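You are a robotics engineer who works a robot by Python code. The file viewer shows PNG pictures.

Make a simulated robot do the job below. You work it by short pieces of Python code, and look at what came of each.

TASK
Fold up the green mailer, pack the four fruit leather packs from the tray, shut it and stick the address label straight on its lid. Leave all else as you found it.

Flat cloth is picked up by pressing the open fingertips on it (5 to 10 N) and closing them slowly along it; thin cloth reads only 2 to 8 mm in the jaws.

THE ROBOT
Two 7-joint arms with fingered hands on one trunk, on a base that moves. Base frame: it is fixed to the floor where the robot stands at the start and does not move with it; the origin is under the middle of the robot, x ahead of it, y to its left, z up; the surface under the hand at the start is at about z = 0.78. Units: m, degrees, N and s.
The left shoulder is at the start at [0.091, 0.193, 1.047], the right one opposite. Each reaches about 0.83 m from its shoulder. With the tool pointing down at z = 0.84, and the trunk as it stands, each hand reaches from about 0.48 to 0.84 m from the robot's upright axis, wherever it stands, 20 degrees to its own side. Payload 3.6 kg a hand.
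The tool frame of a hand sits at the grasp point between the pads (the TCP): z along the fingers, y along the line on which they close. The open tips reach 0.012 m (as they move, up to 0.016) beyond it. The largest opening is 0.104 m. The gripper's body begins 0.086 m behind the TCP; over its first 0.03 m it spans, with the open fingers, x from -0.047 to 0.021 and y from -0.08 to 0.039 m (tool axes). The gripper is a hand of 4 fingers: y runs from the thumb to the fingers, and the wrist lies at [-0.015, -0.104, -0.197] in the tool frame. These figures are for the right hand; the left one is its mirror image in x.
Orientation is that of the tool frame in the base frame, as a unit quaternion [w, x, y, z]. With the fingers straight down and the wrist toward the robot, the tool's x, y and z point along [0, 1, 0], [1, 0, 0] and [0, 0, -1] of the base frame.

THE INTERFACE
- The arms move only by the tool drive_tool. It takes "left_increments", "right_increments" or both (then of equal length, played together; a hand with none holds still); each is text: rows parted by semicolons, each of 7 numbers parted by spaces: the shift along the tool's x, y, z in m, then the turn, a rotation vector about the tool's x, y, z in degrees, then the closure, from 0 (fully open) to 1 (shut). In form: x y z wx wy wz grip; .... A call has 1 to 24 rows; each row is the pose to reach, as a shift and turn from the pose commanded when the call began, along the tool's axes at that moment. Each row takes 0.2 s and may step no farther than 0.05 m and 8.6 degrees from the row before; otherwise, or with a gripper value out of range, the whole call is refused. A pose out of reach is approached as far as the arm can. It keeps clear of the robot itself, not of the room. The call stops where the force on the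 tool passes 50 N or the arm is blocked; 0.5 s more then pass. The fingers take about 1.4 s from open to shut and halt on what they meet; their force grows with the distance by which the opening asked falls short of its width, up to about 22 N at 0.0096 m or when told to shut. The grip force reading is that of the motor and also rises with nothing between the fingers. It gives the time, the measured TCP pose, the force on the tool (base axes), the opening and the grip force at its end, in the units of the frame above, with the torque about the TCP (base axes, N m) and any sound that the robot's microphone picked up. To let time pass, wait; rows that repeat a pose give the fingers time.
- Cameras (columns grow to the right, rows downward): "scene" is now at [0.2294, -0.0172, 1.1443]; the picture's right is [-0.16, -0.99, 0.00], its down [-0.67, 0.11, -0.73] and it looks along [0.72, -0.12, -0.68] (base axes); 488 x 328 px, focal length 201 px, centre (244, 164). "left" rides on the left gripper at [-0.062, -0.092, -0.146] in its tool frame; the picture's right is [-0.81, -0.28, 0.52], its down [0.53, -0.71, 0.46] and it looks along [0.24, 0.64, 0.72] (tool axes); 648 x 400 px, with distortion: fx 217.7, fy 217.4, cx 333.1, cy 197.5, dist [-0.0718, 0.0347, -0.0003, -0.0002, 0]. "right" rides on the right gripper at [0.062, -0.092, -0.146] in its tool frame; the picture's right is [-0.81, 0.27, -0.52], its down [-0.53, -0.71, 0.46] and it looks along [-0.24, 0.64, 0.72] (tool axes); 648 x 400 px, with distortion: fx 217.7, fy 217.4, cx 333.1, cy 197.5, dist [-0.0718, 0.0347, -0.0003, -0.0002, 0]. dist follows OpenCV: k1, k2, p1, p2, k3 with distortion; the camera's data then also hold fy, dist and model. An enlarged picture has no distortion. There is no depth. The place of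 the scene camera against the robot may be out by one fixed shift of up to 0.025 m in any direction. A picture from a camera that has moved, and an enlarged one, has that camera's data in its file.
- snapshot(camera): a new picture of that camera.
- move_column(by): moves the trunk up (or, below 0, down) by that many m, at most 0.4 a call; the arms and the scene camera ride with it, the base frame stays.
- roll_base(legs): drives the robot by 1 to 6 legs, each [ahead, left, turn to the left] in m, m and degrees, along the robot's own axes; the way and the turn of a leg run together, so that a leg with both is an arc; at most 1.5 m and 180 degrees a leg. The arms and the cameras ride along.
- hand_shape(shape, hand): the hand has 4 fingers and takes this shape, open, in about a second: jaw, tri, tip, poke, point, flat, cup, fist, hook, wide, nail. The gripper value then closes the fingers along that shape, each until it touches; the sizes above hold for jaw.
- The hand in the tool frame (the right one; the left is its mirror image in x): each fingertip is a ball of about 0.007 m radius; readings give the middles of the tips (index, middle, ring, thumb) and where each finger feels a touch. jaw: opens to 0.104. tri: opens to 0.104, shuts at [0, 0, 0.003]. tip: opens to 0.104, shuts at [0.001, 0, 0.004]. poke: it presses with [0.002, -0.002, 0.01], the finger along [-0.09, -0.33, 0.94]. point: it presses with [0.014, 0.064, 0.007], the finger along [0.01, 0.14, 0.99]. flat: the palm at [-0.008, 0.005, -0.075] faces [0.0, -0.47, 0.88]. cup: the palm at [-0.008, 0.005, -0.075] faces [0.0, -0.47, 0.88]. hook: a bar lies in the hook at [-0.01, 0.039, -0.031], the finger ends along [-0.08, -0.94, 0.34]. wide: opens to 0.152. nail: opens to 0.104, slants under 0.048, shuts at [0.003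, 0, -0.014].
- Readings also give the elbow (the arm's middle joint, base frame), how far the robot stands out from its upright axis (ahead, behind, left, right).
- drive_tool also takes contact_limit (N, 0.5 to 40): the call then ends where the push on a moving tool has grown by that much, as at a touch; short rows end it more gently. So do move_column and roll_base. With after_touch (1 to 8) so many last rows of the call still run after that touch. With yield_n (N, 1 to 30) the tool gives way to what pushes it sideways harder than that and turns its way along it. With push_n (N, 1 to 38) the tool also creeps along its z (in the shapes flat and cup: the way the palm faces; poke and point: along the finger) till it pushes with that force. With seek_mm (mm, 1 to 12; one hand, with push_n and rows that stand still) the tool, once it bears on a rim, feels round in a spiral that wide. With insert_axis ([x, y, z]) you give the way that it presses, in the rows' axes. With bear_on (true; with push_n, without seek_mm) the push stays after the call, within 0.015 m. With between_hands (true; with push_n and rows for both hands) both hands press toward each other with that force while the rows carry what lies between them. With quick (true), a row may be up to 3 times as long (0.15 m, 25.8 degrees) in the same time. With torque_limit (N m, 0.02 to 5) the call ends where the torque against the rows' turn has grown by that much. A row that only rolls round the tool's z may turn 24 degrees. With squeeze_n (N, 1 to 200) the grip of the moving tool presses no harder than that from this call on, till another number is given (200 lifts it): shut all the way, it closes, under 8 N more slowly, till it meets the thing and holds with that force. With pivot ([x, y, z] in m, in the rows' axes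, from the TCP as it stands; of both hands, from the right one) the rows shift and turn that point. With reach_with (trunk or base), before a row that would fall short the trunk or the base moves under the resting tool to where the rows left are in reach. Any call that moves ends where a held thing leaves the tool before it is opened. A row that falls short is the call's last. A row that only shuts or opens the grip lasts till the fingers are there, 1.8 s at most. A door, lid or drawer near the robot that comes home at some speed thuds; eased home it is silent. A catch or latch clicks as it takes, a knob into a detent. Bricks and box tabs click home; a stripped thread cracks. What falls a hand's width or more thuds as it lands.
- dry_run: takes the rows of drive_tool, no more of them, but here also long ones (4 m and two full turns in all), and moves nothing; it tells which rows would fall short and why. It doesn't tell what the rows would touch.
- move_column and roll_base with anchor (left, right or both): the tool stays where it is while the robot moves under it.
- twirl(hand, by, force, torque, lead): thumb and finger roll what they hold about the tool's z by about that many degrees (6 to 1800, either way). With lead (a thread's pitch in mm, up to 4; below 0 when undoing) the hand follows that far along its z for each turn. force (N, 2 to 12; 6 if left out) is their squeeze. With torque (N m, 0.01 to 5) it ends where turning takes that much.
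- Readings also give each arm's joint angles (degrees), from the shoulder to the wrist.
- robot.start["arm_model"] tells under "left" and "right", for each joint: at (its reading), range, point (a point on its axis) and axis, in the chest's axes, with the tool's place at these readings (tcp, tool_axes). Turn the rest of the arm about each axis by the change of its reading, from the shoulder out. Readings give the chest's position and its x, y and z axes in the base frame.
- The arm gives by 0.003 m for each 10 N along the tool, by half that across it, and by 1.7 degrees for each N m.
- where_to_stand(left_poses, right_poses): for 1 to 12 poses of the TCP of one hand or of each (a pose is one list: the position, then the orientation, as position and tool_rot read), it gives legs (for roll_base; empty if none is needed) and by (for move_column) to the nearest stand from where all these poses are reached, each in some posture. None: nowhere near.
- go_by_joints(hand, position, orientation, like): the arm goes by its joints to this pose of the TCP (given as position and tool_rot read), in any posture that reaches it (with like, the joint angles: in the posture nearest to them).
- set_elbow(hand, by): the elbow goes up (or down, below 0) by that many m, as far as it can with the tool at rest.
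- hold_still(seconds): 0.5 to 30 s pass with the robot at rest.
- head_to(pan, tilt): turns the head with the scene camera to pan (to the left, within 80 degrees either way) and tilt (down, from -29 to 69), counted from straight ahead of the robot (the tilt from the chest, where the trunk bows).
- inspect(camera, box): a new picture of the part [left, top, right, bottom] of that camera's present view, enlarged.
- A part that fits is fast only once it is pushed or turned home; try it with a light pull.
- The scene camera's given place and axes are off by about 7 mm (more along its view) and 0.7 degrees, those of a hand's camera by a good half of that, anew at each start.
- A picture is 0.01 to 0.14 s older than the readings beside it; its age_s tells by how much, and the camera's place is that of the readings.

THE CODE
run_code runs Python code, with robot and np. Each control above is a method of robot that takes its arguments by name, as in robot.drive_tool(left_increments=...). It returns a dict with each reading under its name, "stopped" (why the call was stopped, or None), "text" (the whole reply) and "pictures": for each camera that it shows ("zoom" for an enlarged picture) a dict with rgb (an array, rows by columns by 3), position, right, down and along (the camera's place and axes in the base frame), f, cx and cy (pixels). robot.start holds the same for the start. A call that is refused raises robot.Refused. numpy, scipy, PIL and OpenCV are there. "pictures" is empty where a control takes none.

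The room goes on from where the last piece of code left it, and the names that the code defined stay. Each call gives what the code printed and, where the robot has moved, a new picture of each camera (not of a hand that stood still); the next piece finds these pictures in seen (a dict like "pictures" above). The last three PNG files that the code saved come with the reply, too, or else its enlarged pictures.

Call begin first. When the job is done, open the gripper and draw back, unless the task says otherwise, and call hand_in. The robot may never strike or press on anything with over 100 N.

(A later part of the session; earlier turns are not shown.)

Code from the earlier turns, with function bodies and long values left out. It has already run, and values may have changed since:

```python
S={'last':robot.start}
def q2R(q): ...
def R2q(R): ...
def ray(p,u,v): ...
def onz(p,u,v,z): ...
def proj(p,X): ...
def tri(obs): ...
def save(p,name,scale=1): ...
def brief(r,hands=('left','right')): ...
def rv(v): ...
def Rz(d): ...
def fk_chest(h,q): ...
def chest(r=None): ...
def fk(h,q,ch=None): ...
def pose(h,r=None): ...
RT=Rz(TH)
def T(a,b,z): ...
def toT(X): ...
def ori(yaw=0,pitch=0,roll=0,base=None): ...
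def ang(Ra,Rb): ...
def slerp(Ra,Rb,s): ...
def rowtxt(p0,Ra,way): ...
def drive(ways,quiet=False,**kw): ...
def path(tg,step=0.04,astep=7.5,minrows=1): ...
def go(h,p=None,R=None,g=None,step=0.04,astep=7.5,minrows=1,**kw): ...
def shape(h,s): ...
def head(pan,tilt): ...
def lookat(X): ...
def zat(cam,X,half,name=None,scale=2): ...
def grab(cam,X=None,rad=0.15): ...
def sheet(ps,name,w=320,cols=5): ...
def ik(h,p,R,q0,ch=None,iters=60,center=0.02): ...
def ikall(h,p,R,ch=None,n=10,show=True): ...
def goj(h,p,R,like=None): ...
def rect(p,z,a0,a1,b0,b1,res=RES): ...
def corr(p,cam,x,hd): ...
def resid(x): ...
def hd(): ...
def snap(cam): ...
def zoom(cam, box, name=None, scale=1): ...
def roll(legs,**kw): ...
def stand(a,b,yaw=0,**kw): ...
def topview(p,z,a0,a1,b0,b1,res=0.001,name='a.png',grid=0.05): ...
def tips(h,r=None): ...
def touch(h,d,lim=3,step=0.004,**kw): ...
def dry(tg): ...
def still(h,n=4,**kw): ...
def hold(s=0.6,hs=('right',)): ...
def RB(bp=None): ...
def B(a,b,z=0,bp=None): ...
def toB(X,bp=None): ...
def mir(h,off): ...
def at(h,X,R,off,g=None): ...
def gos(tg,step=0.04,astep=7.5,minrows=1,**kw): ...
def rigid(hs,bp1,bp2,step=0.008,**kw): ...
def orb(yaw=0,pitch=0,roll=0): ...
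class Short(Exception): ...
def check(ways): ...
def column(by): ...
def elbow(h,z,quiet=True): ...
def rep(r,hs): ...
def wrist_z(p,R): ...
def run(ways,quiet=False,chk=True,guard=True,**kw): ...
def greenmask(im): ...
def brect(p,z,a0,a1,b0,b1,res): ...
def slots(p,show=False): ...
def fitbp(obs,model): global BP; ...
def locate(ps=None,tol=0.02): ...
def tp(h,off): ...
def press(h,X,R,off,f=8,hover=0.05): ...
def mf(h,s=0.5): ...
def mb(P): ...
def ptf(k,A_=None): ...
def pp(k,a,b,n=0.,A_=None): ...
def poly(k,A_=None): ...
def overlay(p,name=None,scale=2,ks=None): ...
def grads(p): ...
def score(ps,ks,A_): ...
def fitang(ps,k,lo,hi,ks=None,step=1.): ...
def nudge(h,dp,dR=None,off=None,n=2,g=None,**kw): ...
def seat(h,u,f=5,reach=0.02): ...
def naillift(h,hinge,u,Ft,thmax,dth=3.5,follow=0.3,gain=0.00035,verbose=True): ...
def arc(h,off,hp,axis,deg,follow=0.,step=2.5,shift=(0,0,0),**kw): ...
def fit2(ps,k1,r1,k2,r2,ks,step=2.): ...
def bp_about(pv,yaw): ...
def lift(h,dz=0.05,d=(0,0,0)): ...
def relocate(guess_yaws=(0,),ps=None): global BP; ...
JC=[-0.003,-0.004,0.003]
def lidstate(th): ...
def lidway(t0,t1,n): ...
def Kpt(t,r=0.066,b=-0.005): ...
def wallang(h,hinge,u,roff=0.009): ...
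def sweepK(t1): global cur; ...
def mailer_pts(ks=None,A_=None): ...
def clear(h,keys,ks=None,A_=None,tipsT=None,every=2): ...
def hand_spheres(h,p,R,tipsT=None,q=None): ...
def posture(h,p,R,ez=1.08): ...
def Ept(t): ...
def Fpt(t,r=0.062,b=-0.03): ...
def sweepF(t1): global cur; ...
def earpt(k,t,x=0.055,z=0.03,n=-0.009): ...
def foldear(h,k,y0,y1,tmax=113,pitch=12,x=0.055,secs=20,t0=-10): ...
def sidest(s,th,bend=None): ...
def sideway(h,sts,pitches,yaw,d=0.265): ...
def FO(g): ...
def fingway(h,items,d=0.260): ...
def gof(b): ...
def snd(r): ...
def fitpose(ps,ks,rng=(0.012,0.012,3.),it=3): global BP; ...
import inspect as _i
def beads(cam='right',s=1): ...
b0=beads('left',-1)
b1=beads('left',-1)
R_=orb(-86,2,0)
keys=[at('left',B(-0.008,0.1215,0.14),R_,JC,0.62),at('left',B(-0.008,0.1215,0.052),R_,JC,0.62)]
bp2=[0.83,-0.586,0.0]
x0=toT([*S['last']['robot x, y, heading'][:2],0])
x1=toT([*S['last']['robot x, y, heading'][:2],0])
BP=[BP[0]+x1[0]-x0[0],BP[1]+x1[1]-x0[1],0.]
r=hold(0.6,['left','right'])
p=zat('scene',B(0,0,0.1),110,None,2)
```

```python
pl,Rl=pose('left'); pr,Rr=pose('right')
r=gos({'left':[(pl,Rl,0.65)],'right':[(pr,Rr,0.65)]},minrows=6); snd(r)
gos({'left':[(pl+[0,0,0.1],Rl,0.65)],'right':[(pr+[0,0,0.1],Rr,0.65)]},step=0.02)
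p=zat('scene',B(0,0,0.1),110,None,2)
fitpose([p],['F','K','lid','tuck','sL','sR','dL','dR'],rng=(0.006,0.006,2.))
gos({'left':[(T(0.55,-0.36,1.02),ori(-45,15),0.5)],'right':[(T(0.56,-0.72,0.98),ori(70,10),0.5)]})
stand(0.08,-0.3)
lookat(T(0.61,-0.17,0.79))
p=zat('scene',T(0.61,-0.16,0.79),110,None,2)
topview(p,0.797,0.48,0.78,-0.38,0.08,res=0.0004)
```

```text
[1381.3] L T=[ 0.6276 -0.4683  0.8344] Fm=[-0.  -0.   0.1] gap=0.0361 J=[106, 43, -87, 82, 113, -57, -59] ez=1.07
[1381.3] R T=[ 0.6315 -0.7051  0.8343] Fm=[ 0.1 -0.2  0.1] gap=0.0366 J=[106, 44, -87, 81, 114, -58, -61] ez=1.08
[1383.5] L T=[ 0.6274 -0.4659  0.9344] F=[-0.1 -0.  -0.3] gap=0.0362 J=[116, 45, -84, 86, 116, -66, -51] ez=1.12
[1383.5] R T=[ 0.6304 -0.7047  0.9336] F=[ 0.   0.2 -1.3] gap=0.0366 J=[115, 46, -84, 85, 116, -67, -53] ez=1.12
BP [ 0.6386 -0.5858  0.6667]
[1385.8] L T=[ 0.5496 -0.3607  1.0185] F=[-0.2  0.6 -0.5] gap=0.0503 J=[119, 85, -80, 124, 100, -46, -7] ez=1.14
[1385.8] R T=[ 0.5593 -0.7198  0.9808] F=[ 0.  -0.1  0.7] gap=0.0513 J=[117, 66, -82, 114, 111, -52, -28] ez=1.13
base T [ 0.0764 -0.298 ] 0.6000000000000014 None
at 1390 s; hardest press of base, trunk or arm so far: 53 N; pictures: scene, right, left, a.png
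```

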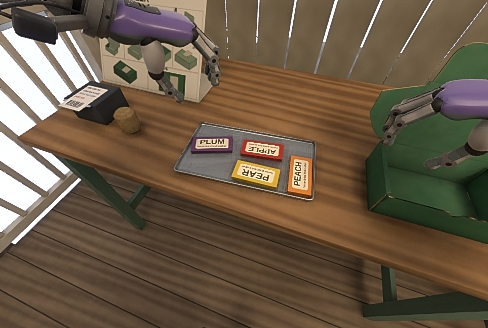

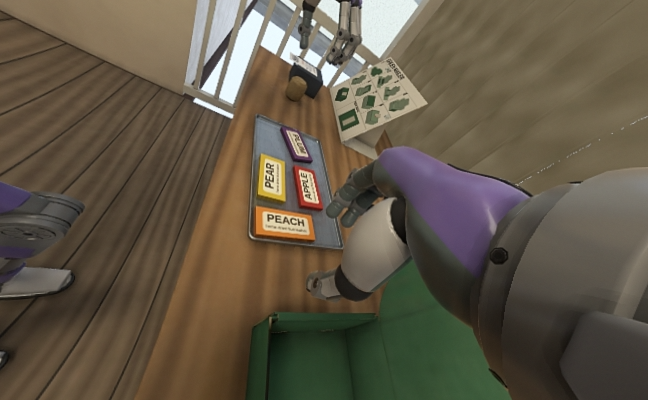

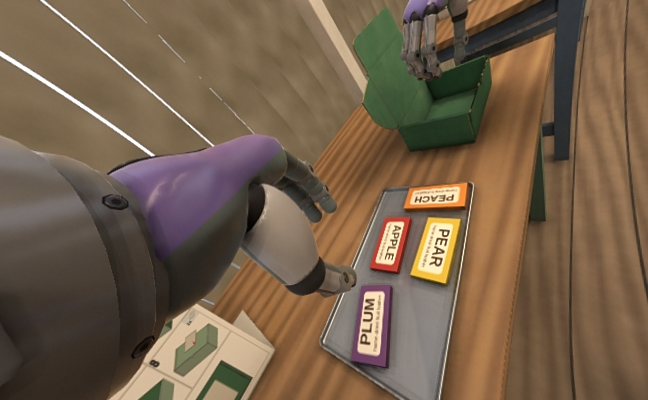

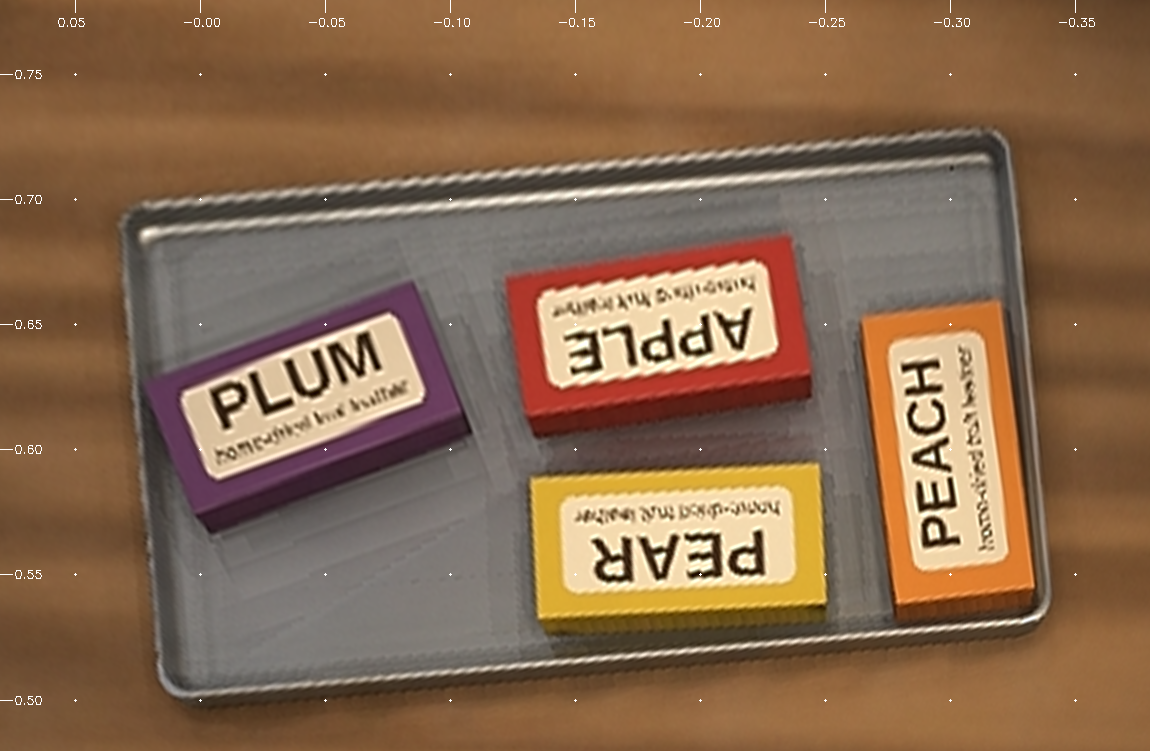

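```python
PK={}
for k,c in dict(PLUM=[(145,380),(413,281),(463,413),(197,512)],APPLE=[(506,276),(790,235),(810,373),(526,414)],PEAR=[(530,478),(819,462),(825,604),(537,620)],PEACH=[(1000,299),(1034,590),(894,605),(861,316)]).items():
    c=np.array([(0.78-y*0.0004,0.08-x*0.0004) for x,y in c]); d=(c[1]-c[0])+(c[2]-c[3])
    PK[k]=(c.mean(0),np.degrees(np.arctan2(d[1],d[0]))+90,c); print(k,c.mean(0),PK[k][1],np.linalg.norm(d)/2,np.linalg.norm(c[3]-c[0]))
ps_=p
q=zat('right',T(0.61,-0.2,0.79),110,None,2)
topview(q,0.797,0.48,0.78,-0.38,0.08,res=0.0004,name='a.png')
gos({'left':[(T(0.5,0.12,1.03),ori(0,15),0.5)]})
lookat(T(0.85,0.3,0.92))
p=zat('scene',T(0.85,0.3,0.92),70,'b.png',3)
```

```text
PLUM [ 0.6214 -0.0418] 20.344101255918375 0.11390522376080914 0.0567492731230982
APPLE [ 0.6502 -0.1832] 8.214817589879345 0.1147776981821817 0.05577669764337067
PEAR [ 0.5636 -0.1911] 3.174330429008279 0.11557733341793275 0.05686897220805029
PEACH [ 0.599  -0.2989] -83.410556388054 0.11677140060819681 0.056014283892592956
[1392.1] L T=[0.4984 0.1213 1.0303] F=[-0.3 -0.3 -0.7] gap=0.0503 J=[119, 111, -76, 129, 80, -50, 23] ez=1.14
at 1393 s; hardest press of base, trunk or arm so far: 53 N; pictures: scene, left, a.png, b.png
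```

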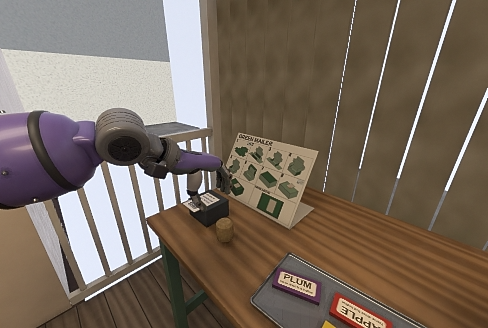

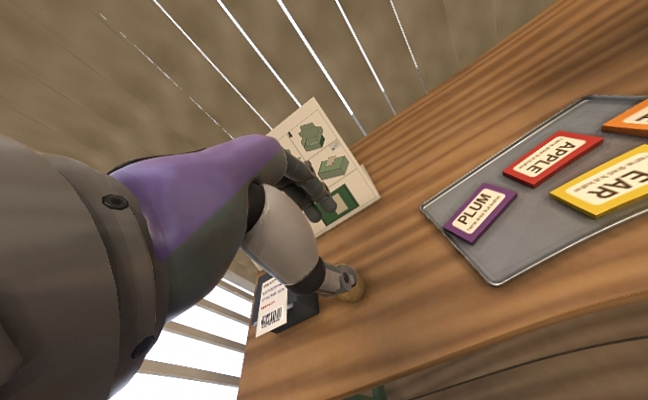

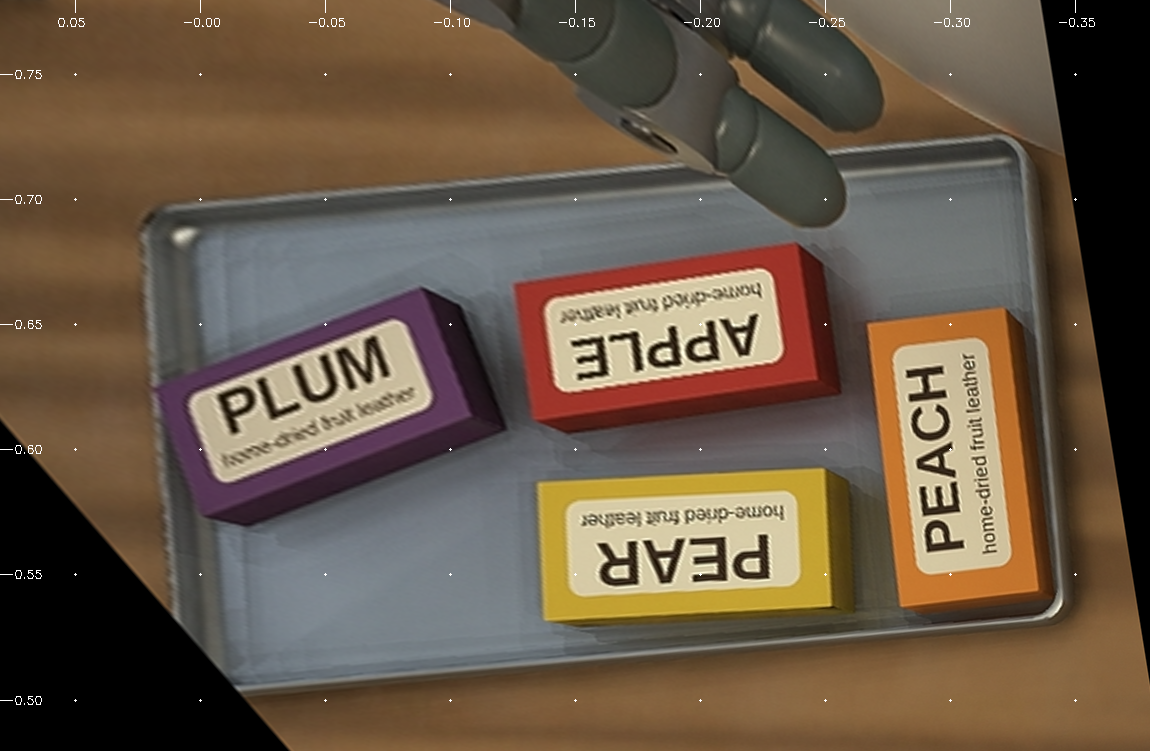

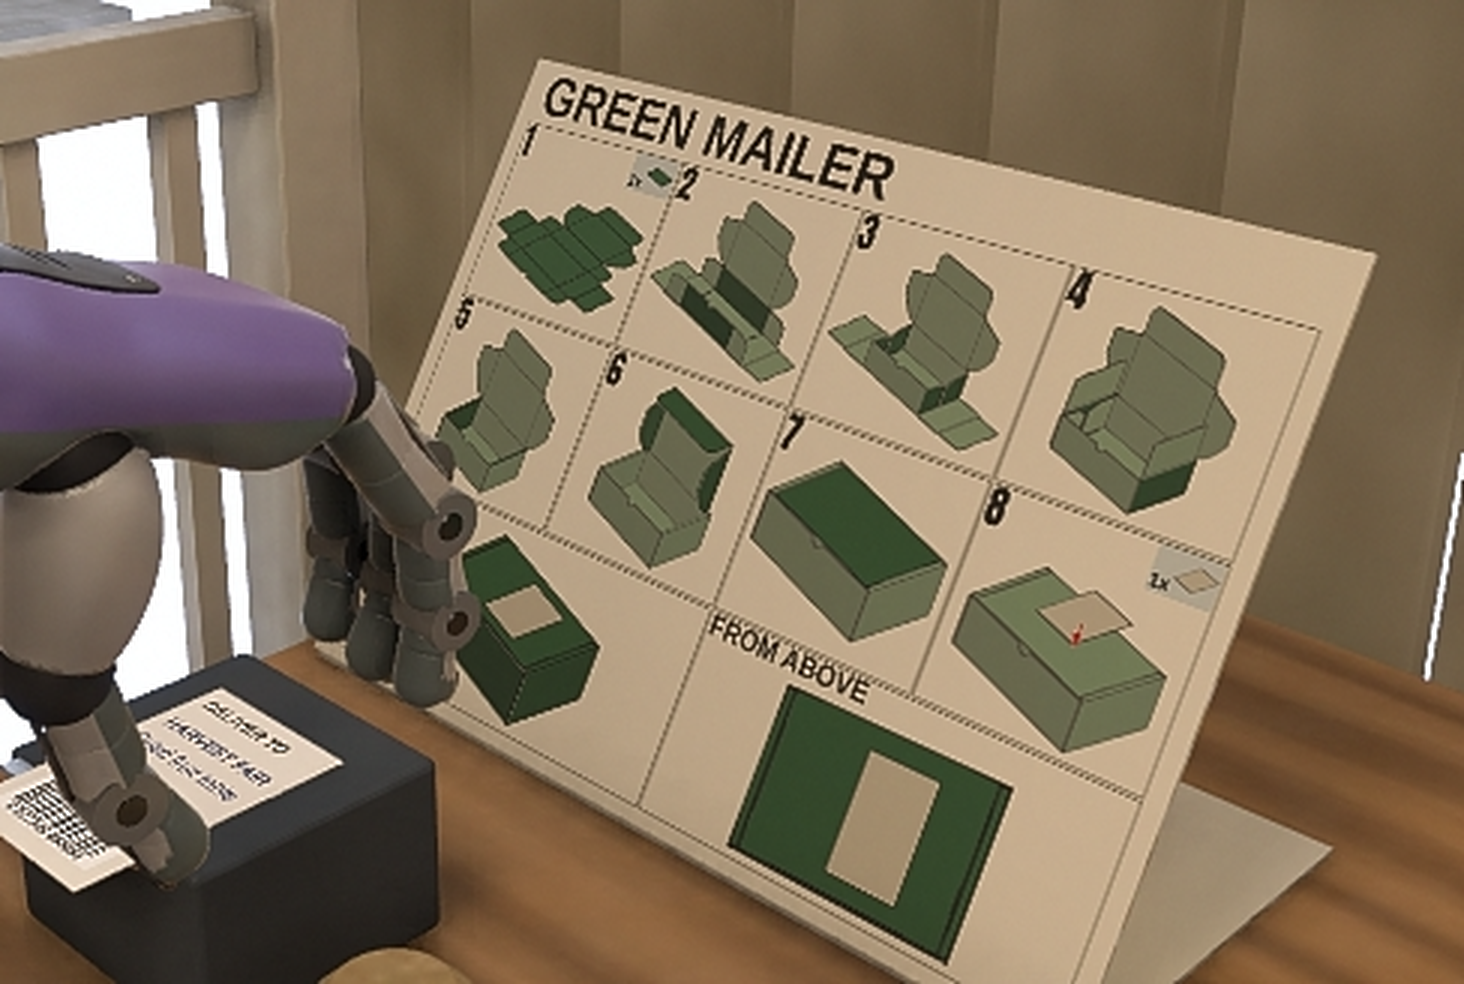

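```python
gos({'left':[(T(0.5,0.02,1.03),ori(0,15),0.5)]})
stand(0.08,-0.1)
PC=[-0.003,0.0,0.003]
def over(k,z,g,dn=0.,dl=0.):
    c,yaw,_=PK[k]
    if yaw<-45: yaw+=180
    R_=ori(yaw,0); return at('right',T(c[0]-0.001,c[1]-0.001,z)+R_@np.array([dl,dn,0]),R_,PC,g)
gos({'right':[over('PLUM',0.9,0.25)]})
gos({'right':[over('PLUM',0.825,0.25)]},step=0.02)
print(np.round([toT(t) for t in tips('right')],4))
lookat(T(0.62,-0.05,0.8))
p=zat('scene',T(0.62,-0.05,0.8),60,'a.png',2)
```

```text
[1394.5] L T=[0.5014 0.0204 1.0296] F=[-0.9 -0.8  0.4] gap=0.0503 J=[117, 101, -72, 143, 64, -62, 51] ez=1.14
base T [ 0.0835 -0.0977] 0.5 None
[1400.0] R T=[ 0.6214 -0.0387  0.901 ] F=[ 0.1 -0.2  0.5] gap=0.0755 J=[117, 20, -92, 103, 52, -72, 69] ez=1.11
[1401.3] R T=[ 0.6202 -0.0415  0.8292] F=[-0.7  1.  -0.3] gap=0.0755 J=[110, 20, -97, 100, 43, -67, 72] ez=1.08
[[ 0.6602 -0.0195  0.825 ]
 [ 0.6654 -0.0366  0.8255]
 [ 0.6729 -0.0505  0.8287]
 [ 0.5761 -0.0577  0.8263]]
at 1403 s; hardest press of base, trunk or arm so far: 53 N; pictures: scene, right, left, a.png
```

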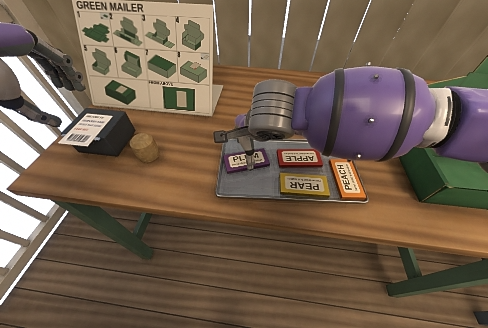

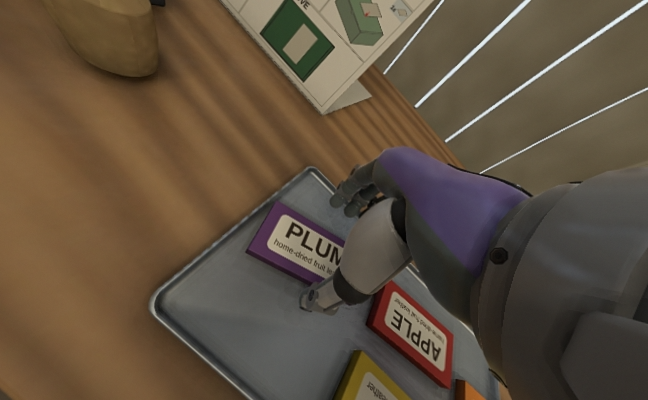

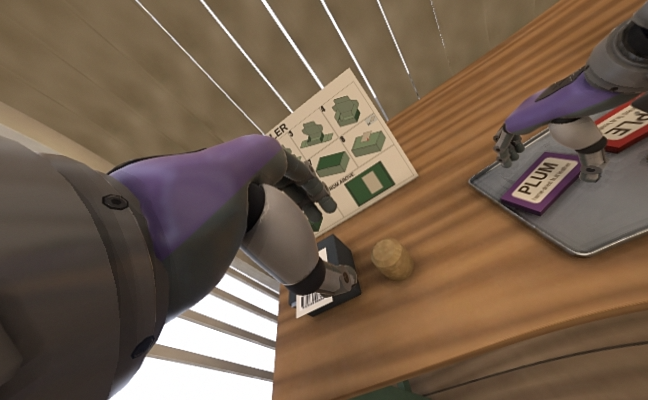

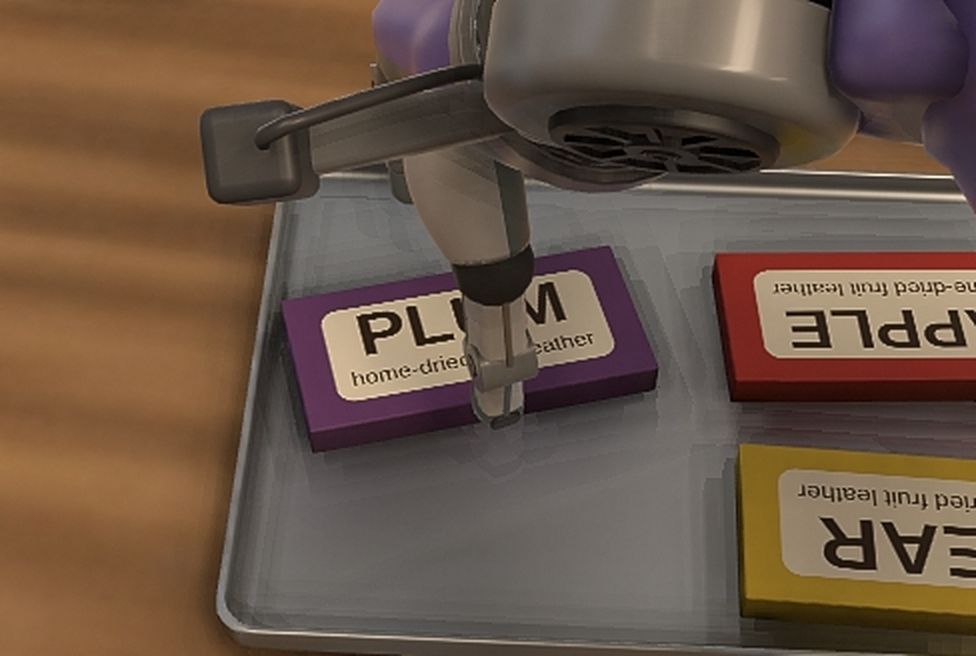

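```python
r=touch('right',[0,0,-0.04],lim=2.5,step=0.004); print(np.round([toT(t) for t in tips('right')],4))
zt=min(t[2] for t in tips('right'))
if zt<0.7945:
    if r['stopped']: nudge('right',[0,0,0.0015])
    r=go('right',g=1.0,minrows=8,squeeze_n=10); print(np.round([toT(t) for t in tips('right')],4))
    lift('right',0.03); r=hold(1.0)
p=zat('left',pose('right')[0],70,'a.png',2)
```

```text
[1405.3] R T=[ 0.6176 -0.0418  0.7956] F=[-0.2  0.3  0.1] gap=0.0755 J=[106, 19, -99, 98, 39, -64, 73] ez=1.06 touch=m
   STOP stopped in row 10 (right hand): the force on the tool changed by as much as was asked; the commanded pose now 
[[ 0.6576 -0.0199  0.7915]
 [ 0.6645 -0.0359  0.7927]
 [ 0.6703 -0.0509  0.7953]
 [ 0.5735 -0.058   0.7926]]
[1408.4] R T=[ 0.6195 -0.0418  0.7972] Fm=[ 0.1  0.1 -0.1] gap=0.051 J=[106, 19, -99, 98, 39, -64, 73] ez=1.06 touch=imrt
[[ 0.6485 -0.0243  0.7926]
 [ 0.654  -0.0408  0.7948]
 [ 0.6596 -0.0548  0.7962]
 [ 0.5869 -0.0526  0.7949]]
[1410.3] R T=[ 0.619  -0.0416  0.8272] Fm=[-0.   0.2 -0.9] gap=0.0505 J=[109, 20, -96, 100, 42, -67, 72] ez=1.07 touch=imrt
at 1410 s; hardest press of base, trunk or arm so far: 53 N; pictures: scene, right, a.png
```

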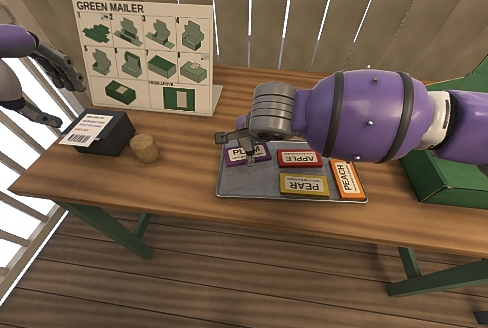

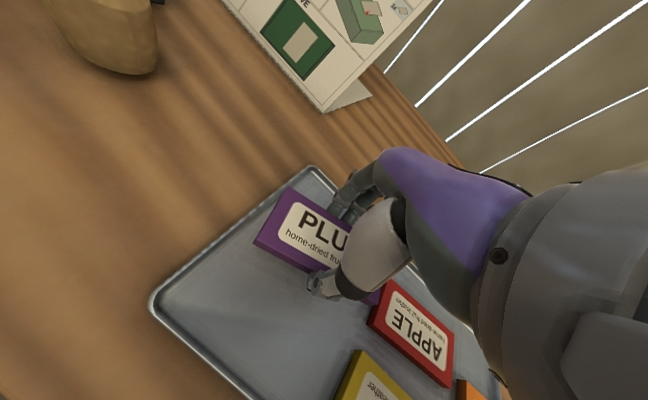

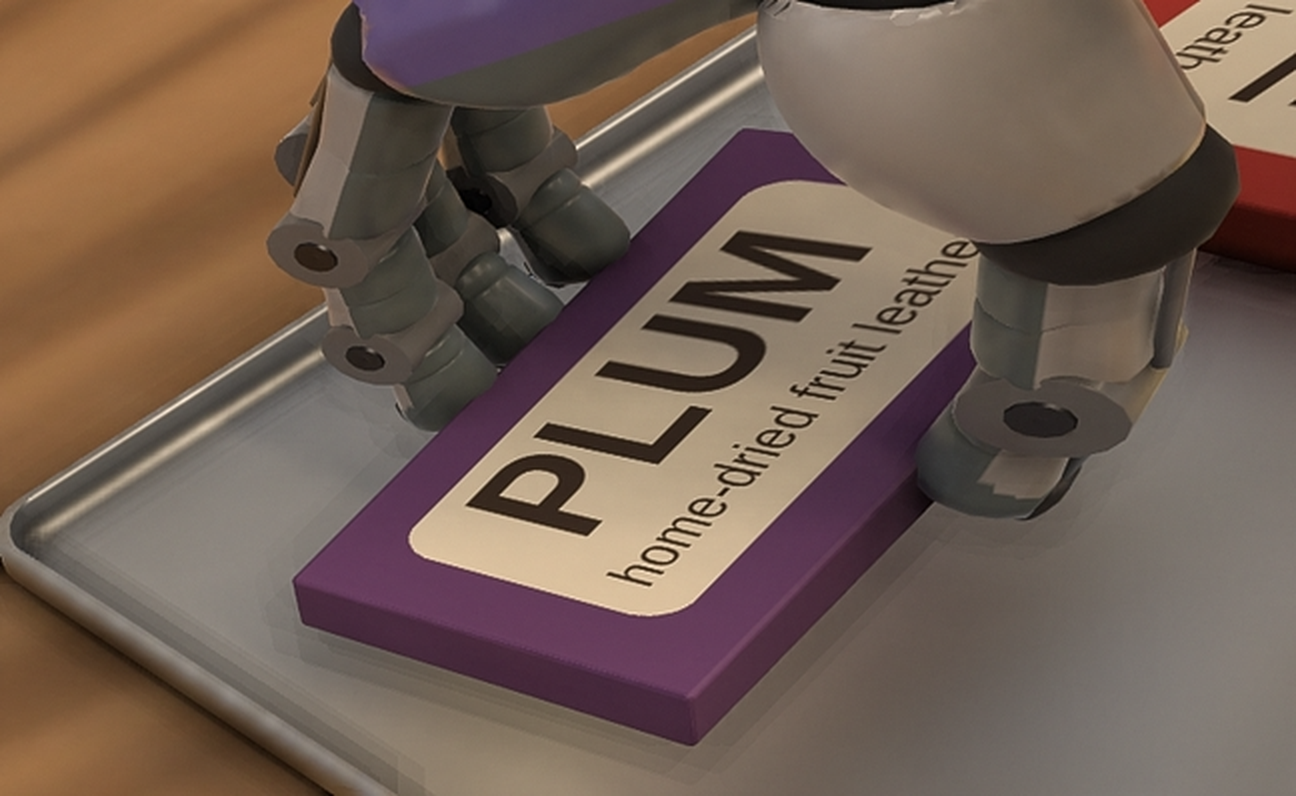

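```python
def rob(): return toT([*S['last']['robot x, y, heading'][:2],0])[:2]
def carry():
    p,R=pose('right'); go('right',np.r_[p[:2],0.92],step=0.02,quiet=True)
    gos({'right':[at('right',T(0.625,rob()[1]-0.05,0.925),ori(90,0),PC)]})
    stand(0.08,-0.55)
    lookat(B(0,0,0.06))
def fitbox(ks=('F','K','lid','tuck','sL','sR','dL','dR'),rng=(0.008,0.008,2.),name=None):
    p=zat('scene',B(0,0,0.1),110,None,2); fitpose([p],list(ks),rng=rng)
    if name: overlay(p,name,2)
    return p
carry(); fitbox(name='a.png')
```

```text
[1415.1] R T=[ 0.6211 -0.1448  0.9273] F=[ 0.3  0.2 -0.7] gap=0.0503 J=[112, 37, -81, 87, 109, -66, -45] ez=1.11 touch=imrt
base T [ 0.0806 -0.5511] 0.40000000000000036 None
BP [ 0.6386 -0.5858  0.6667]
at 1421 s; hardest press of base, trunk or arm so far: 53 N; pictures: scene, right, left, a.png
```

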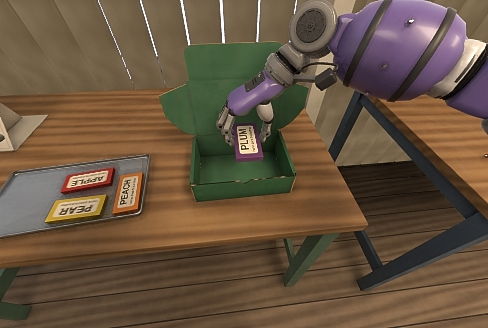

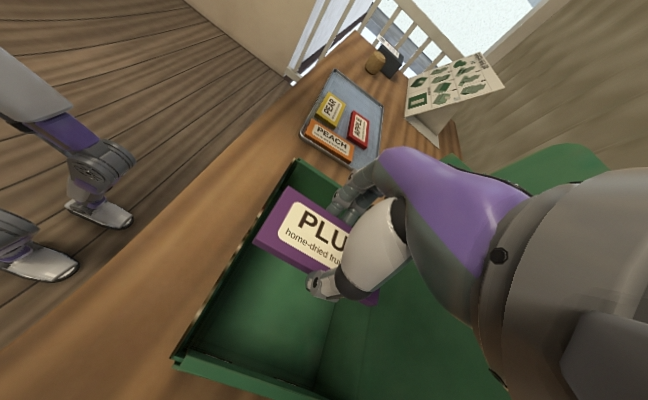

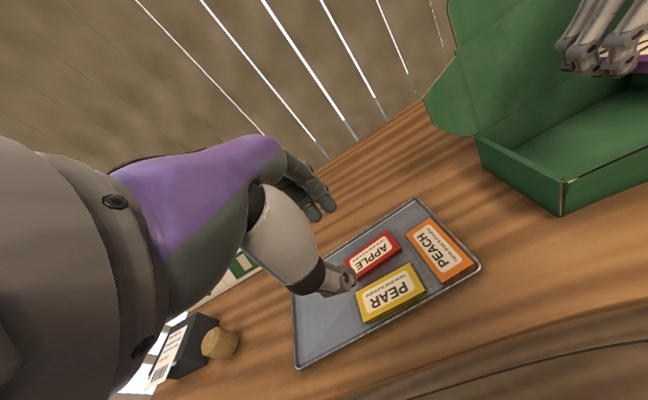

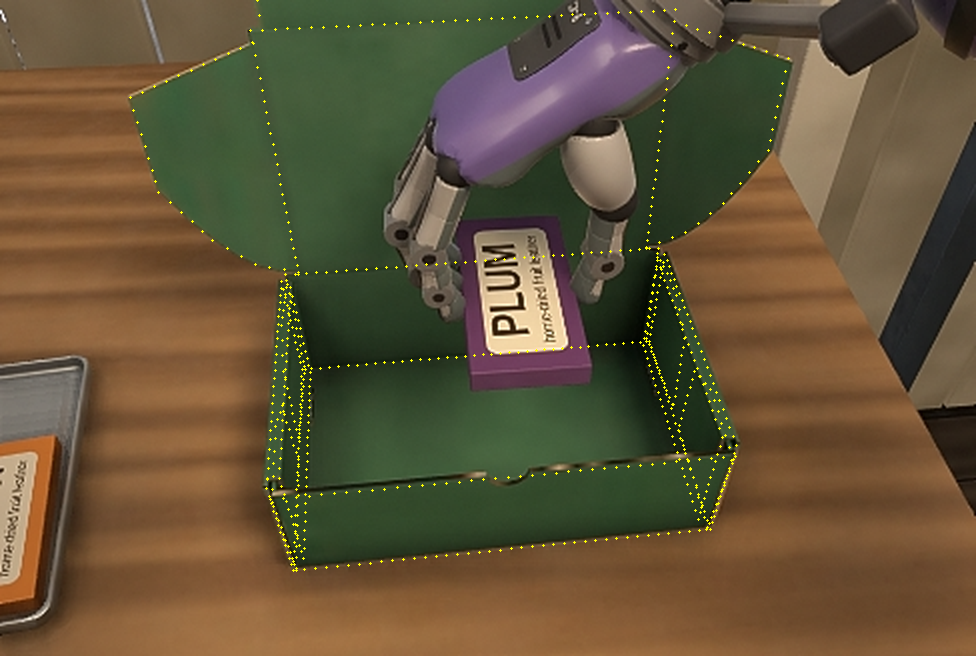

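```python
def place(a,b,zc,go_=0.33):
    R_=orb(90,0)
    gos({'right':[at('right',B(a,b,0.125),R_,PC)]},quiet=True)
    r=gos({'right':[at('right',B(a,b,zc+0.012),R_,PC)]},step=0.01,contact_limit=3)
    if r['stopped']: return False
    r=touch('right',[0,0,-0.02],lim=2.0,step=0.002); snd(r); print(toB(tp('right',PC)))
    r=go('right',g=go_,minrows=6); snd(r)
    p,R=pose('right'); r=go('right',np.r_[p[:2],0.925],step=0.015); snd(r)
    return True
place(0.004,0.04,0.012)
p=zat('scene',B(0,0,0.04),70,'a.png',2)
```

```text
[1426.7] R T=[ 0.6376 -0.5437  0.8073] F=[0.5 0.8 0.1] gap=0.0505 J=[102, 24, -84, 70, 105, -58, -54] ez=1.05 touch=imrt
[1428.6] R T=[ 0.6401 -0.544   0.7957] F=[-0.5 -0.9 -0.5] gap=0.0505 J=[101, 23, -84, 69, 104, -57, -55] ez=1.04 touch=imrt
   STOP stopped in row 7 (right hand): the force on the tool changed by as much as was asked; the commanded pose now l
[0.005  0.0417 0.0127]
[1431.0] R T=[ 0.6401 -0.5441  0.7955] Fm=[-0.  -0.1  0. ] gap=0.0683 J=[101, 23, -84, 69, 104, -57, -55] ez=1.04
[1433.6] R T=[ 0.6409 -0.5426  0.9238] F=[-0.2 -0.1 -0.2] gap=0.0684 J=[113, 26, -80, 76, 107, -67, -45] ez=1.10
at 1434 s; hardest press of base, trunk or arm so far: 53 N; pictures: scene, right, a.png
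```

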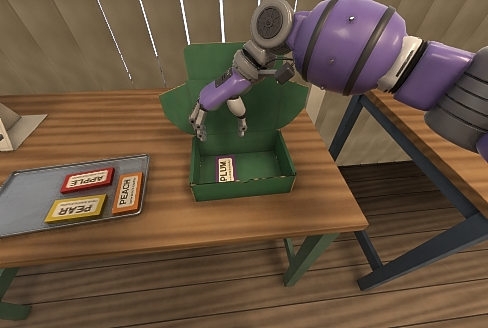

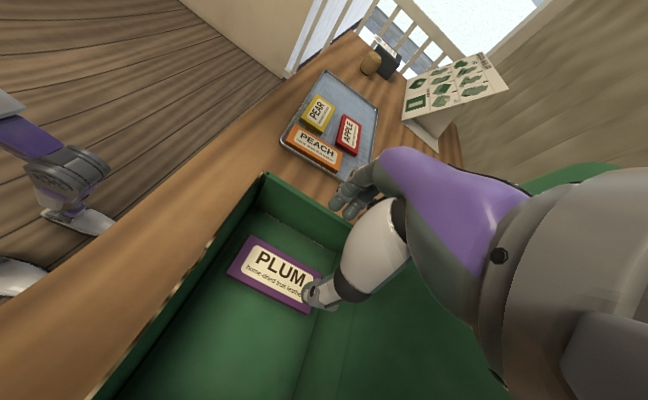

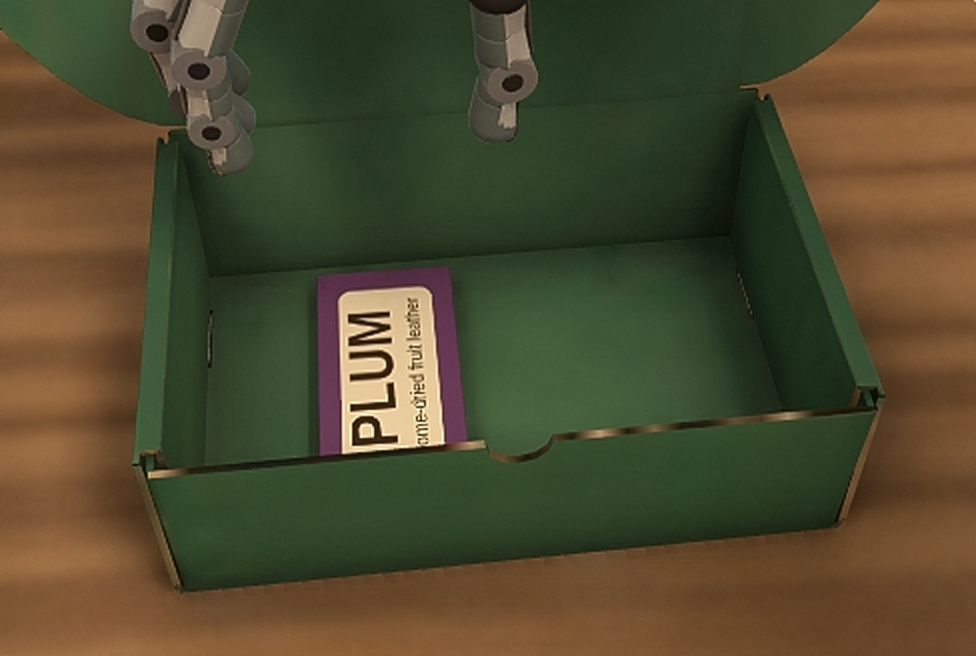

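```python
def pick(k,g=0.31,dn=0.,dl=0.):
    gos({'right':[over(k,0.9,g,dn,dl)]},quiet=True)
    gos({'right':[over(k,0.815,g,dn,dl)]},step=0.02)
    r=touch('right',[0,0,-0.0235],lim=2.5,step=0.003); print(np.round([toT(t) for t in tips('right')],4))
    zt=min(t[2] for t in tips('right'))
    if zt<0.7945:
        if r['stopped']: nudge('right',[0,0,0.001])
        r=go('right',g=1.0,minrows=8,squeeze_n=10)
        lift('right',0.03); r=hold(1.0); return True
    return False
p,R=pose('right'); go('right',p+RT@np.array([-0.02,0,0.02]),quiet=True)
stand(0.09,-0.2)
lookat(T(0.62,-0.2,0.8))
pick('APPLE',dn=0.002)
p=zat('left',pose('right')[0],70,'a.png',2)
```

```text
base T [ 0.0911 -0.2038] 0.40000000000000036 None
[1443.4] R T=[ 0.6536 -0.1829  0.8179] F=[0.3 0.6 1.1] gap=0.07 J=[109, 21, -98, 96, 41, -69, 80] ez=1.08
[1445.9] R T=[ 0.6518 -0.1799  0.7961] F=[ 0.3  0.2 -0.2] gap=0.07 J=[108, 20, -100, 95, 39, -67, 81] ez=1.06 touch=m
   STOP stopped in row 8 (right hand): the force on the tool changed by as much as was asked; the commanded pose now l
[[ 0.6925 -0.1671  0.7922]
 [ 0.6952 -0.1846  0.7914]
 [ 0.6976 -0.1998  0.7955]
 [ 0.6099 -0.1859  0.7933]]
[1448.7] R T=[ 0.6513 -0.1808  0.797 ] Fm=[0.2 0.  0. ] gap=0.0512 J=[108, 20, -100, 95, 39, -67, 81] ez=1.07 touch=imrt
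[1450.5] R T=[ 0.6511 -0.1807  0.8248] Fm=[ 0.2  0.3 -0.7] gap=0.0511 J=[111, 21, -98, 98, 42, -70, 80] ez=1.08 touch=imrt
at 1451 s; hardest press of base, trunk or arm so far: 53 N; pictures: scene, right, left, a.png
```

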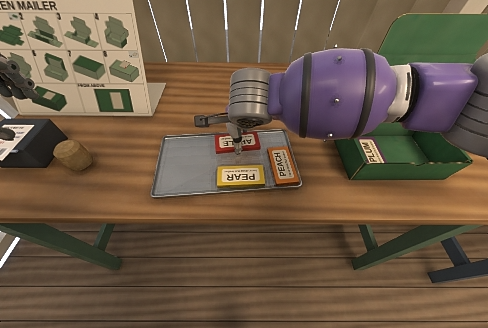

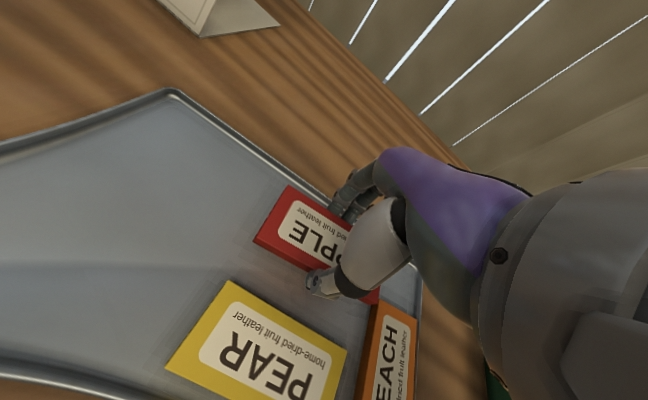

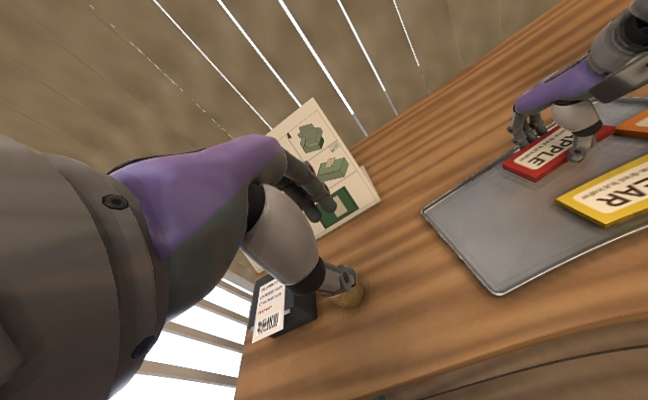

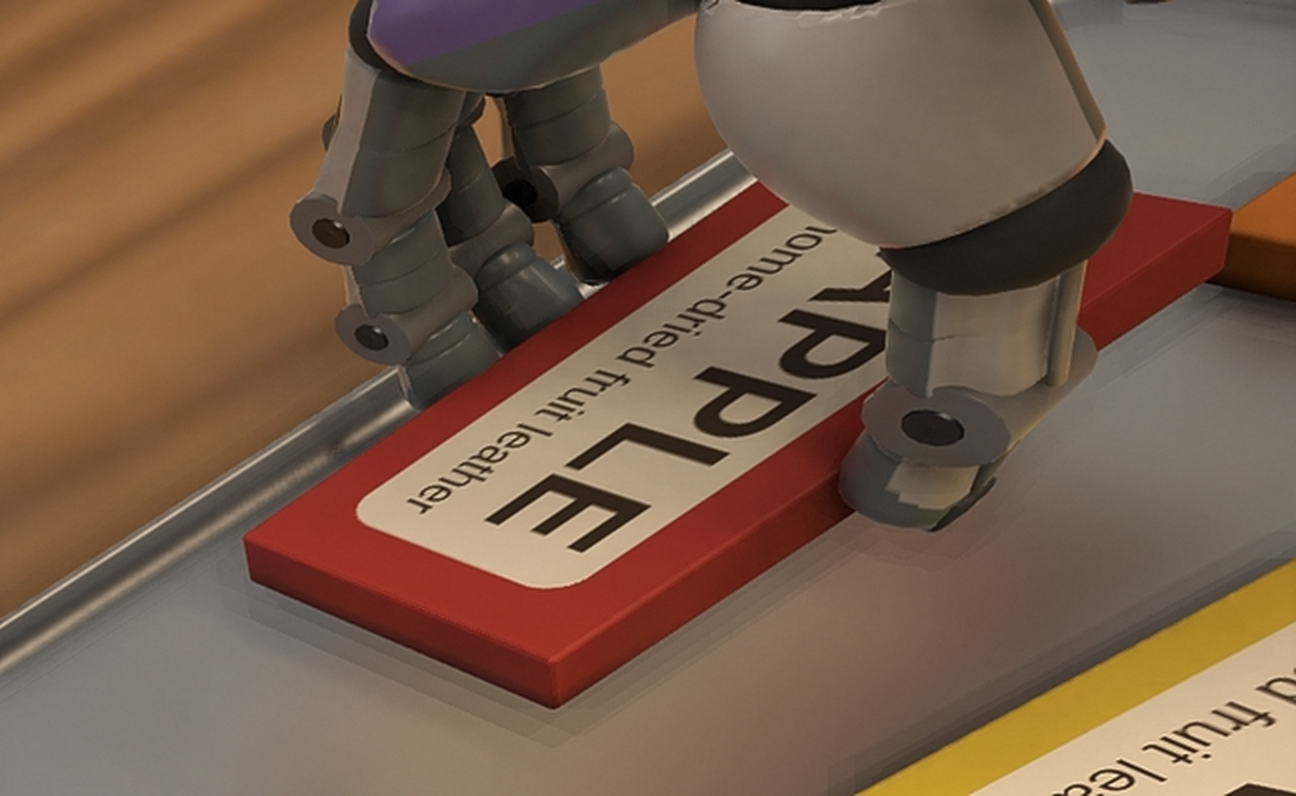

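```python
carry(); fitbox()
R_=orb(90,0)
clear('right',[at('right',B(0.004,-0.039,0.125),R_,PC),at('right',B(0.004,-0.039,0.013),R_,PC)],ks=['sR','iR','F','K','lid','dR'])
place(0.004,-0.039,0.012)
p=zat('scene',B(0,0,0.04),70,'a.png',2)
```

```text
[1455.7] R T=[ 0.622  -0.2565  0.93  ] F=[-1.2  0.7 -0.7] gap=0.0513 J=[113, 38, -81, 88, 110, -66, -44] ez=1.11 touch=imrt
base T [ 0.0811 -0.5542] 0.10000000000000142 None
BP [ 0.6386 -0.5858  0.6667]
right clearance (0.021, 'thbase', 'sR', '4/5') joint margin 47
[1466.0] R T=[ 0.641  -0.6261  0.8086] F=[-0.1  0.2 -1. ] gap=0.0509 J=[101, 33, -82, 73, 108, -61, -62] ez=1.05 touch=imrt
[1468.4] R T=[ 0.639  -0.6256  0.7949] F=[-0.5  1.3  1.1] gap=0.0512 J=[100, 33, -82, 72, 107, -61, -63] ez=1.04 touch=imrt
   STOP stopped in row 10 (right hand): the force on the tool changed by as much as was asked; the commanded pose now 
[ 0.003  -0.0398  0.0119]
[1470.6] R T=[ 0.6395 -0.6266  0.7955] Fm=[-0.1  0.3  0.3] gap=0.0675 J=[100, 33, -82, 72, 107, -61, -63] ez=1.04
[1473.3] R T=[ 0.6393 -0.626   0.9244] F=[ 0.2 -0.3 -0.1] gap=0.0678 J=[112, 36, -78, 79, 110, -71, -52] ez=1.10
at 1473 s; hardest press of base, trunk or arm so far: 53 N; pictures: scene, right, left, a.png
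```

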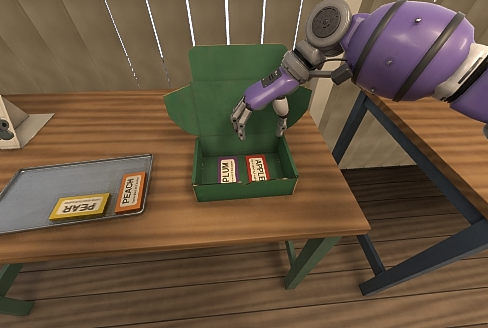

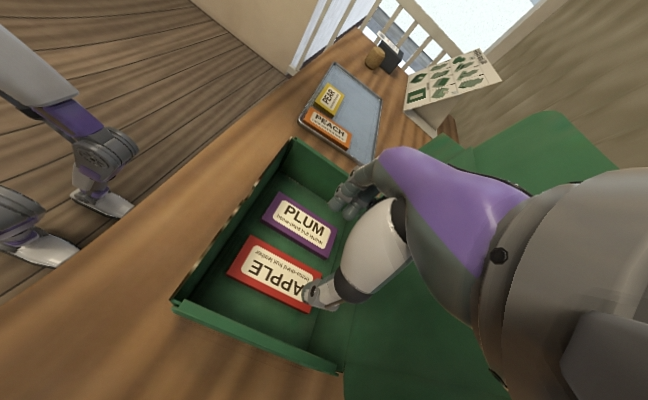

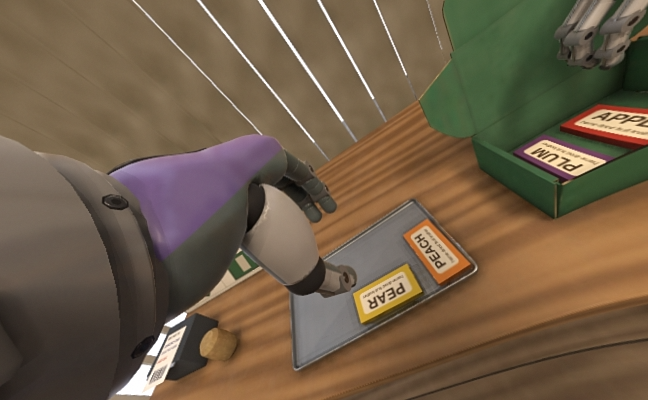

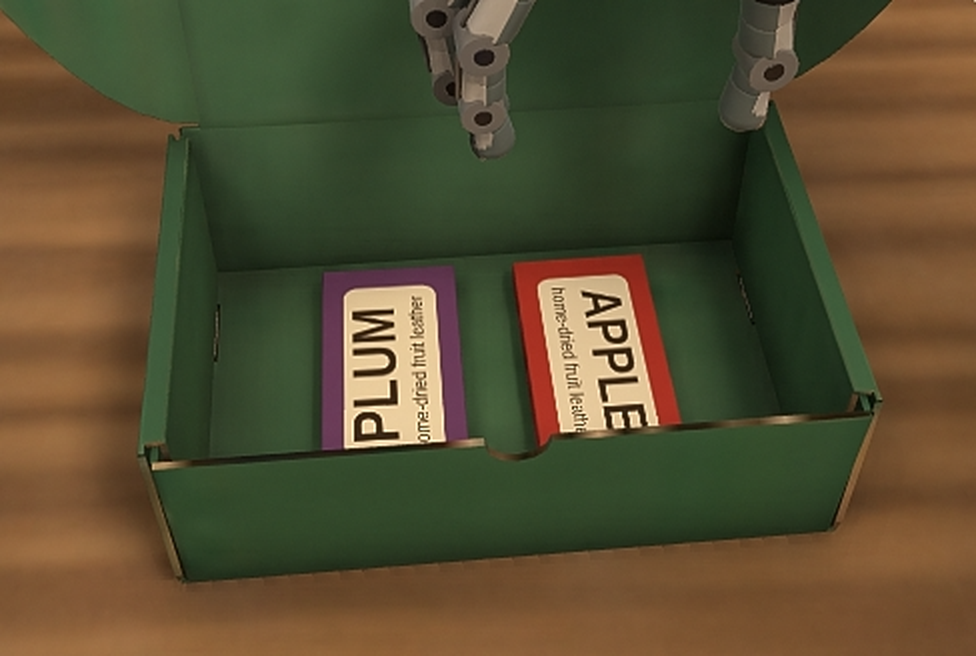

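```python
p,R=pose('right'); go('right',p+RT@np.array([-0.03,0,0.02]),quiet=True)
stand(0.04,-0.15)
c,yaw,_=PK['PEAR']; R_=ori(yaw,0)
gos({'right':[over('PEAR',0.9,0.2,0.01)]})
lookat(T(0.58,-0.2,0.8))
gos({'right':[over('PEAR',0.82,0.2,0.011)]},step=0.02)
print(np.round([toT(t) for t in tips('right')],4))
q=zat('left',T(0.55,-0.19,0.8),50,'a.png',2)
q2=zat('right',T(0.55,-0.19,0.8),110,'b.png',2)
```

```text
base T [ 0.0365 -0.1512] 0.40000000000000036 None
[1482.2] R T=[ 0.5732 -0.1905  0.9028] F=[ 0.1 -0.3 -0.3] gap=0.0817 J=[112, 33, -88, 112, 46, -82, 79] ez=1.10
[1484.6] R T=[ 0.5744 -0.1865  0.8201] F=[-0.8  0.6  0.5] gap=0.0817 J=[105, 32, -94, 108, 37, -75, 82] ez=1.06
[[ 0.622  -0.1779  0.817 ]
 [ 0.6235 -0.195   0.8162]
 [ 0.6242 -0.211   0.8203]
 [ 0.5263 -0.1884  0.8168]]
at 1485 s; hardest press of base, trunk or arm so far: 53 N; pictures: scene, right, left, a.png, b.png
```

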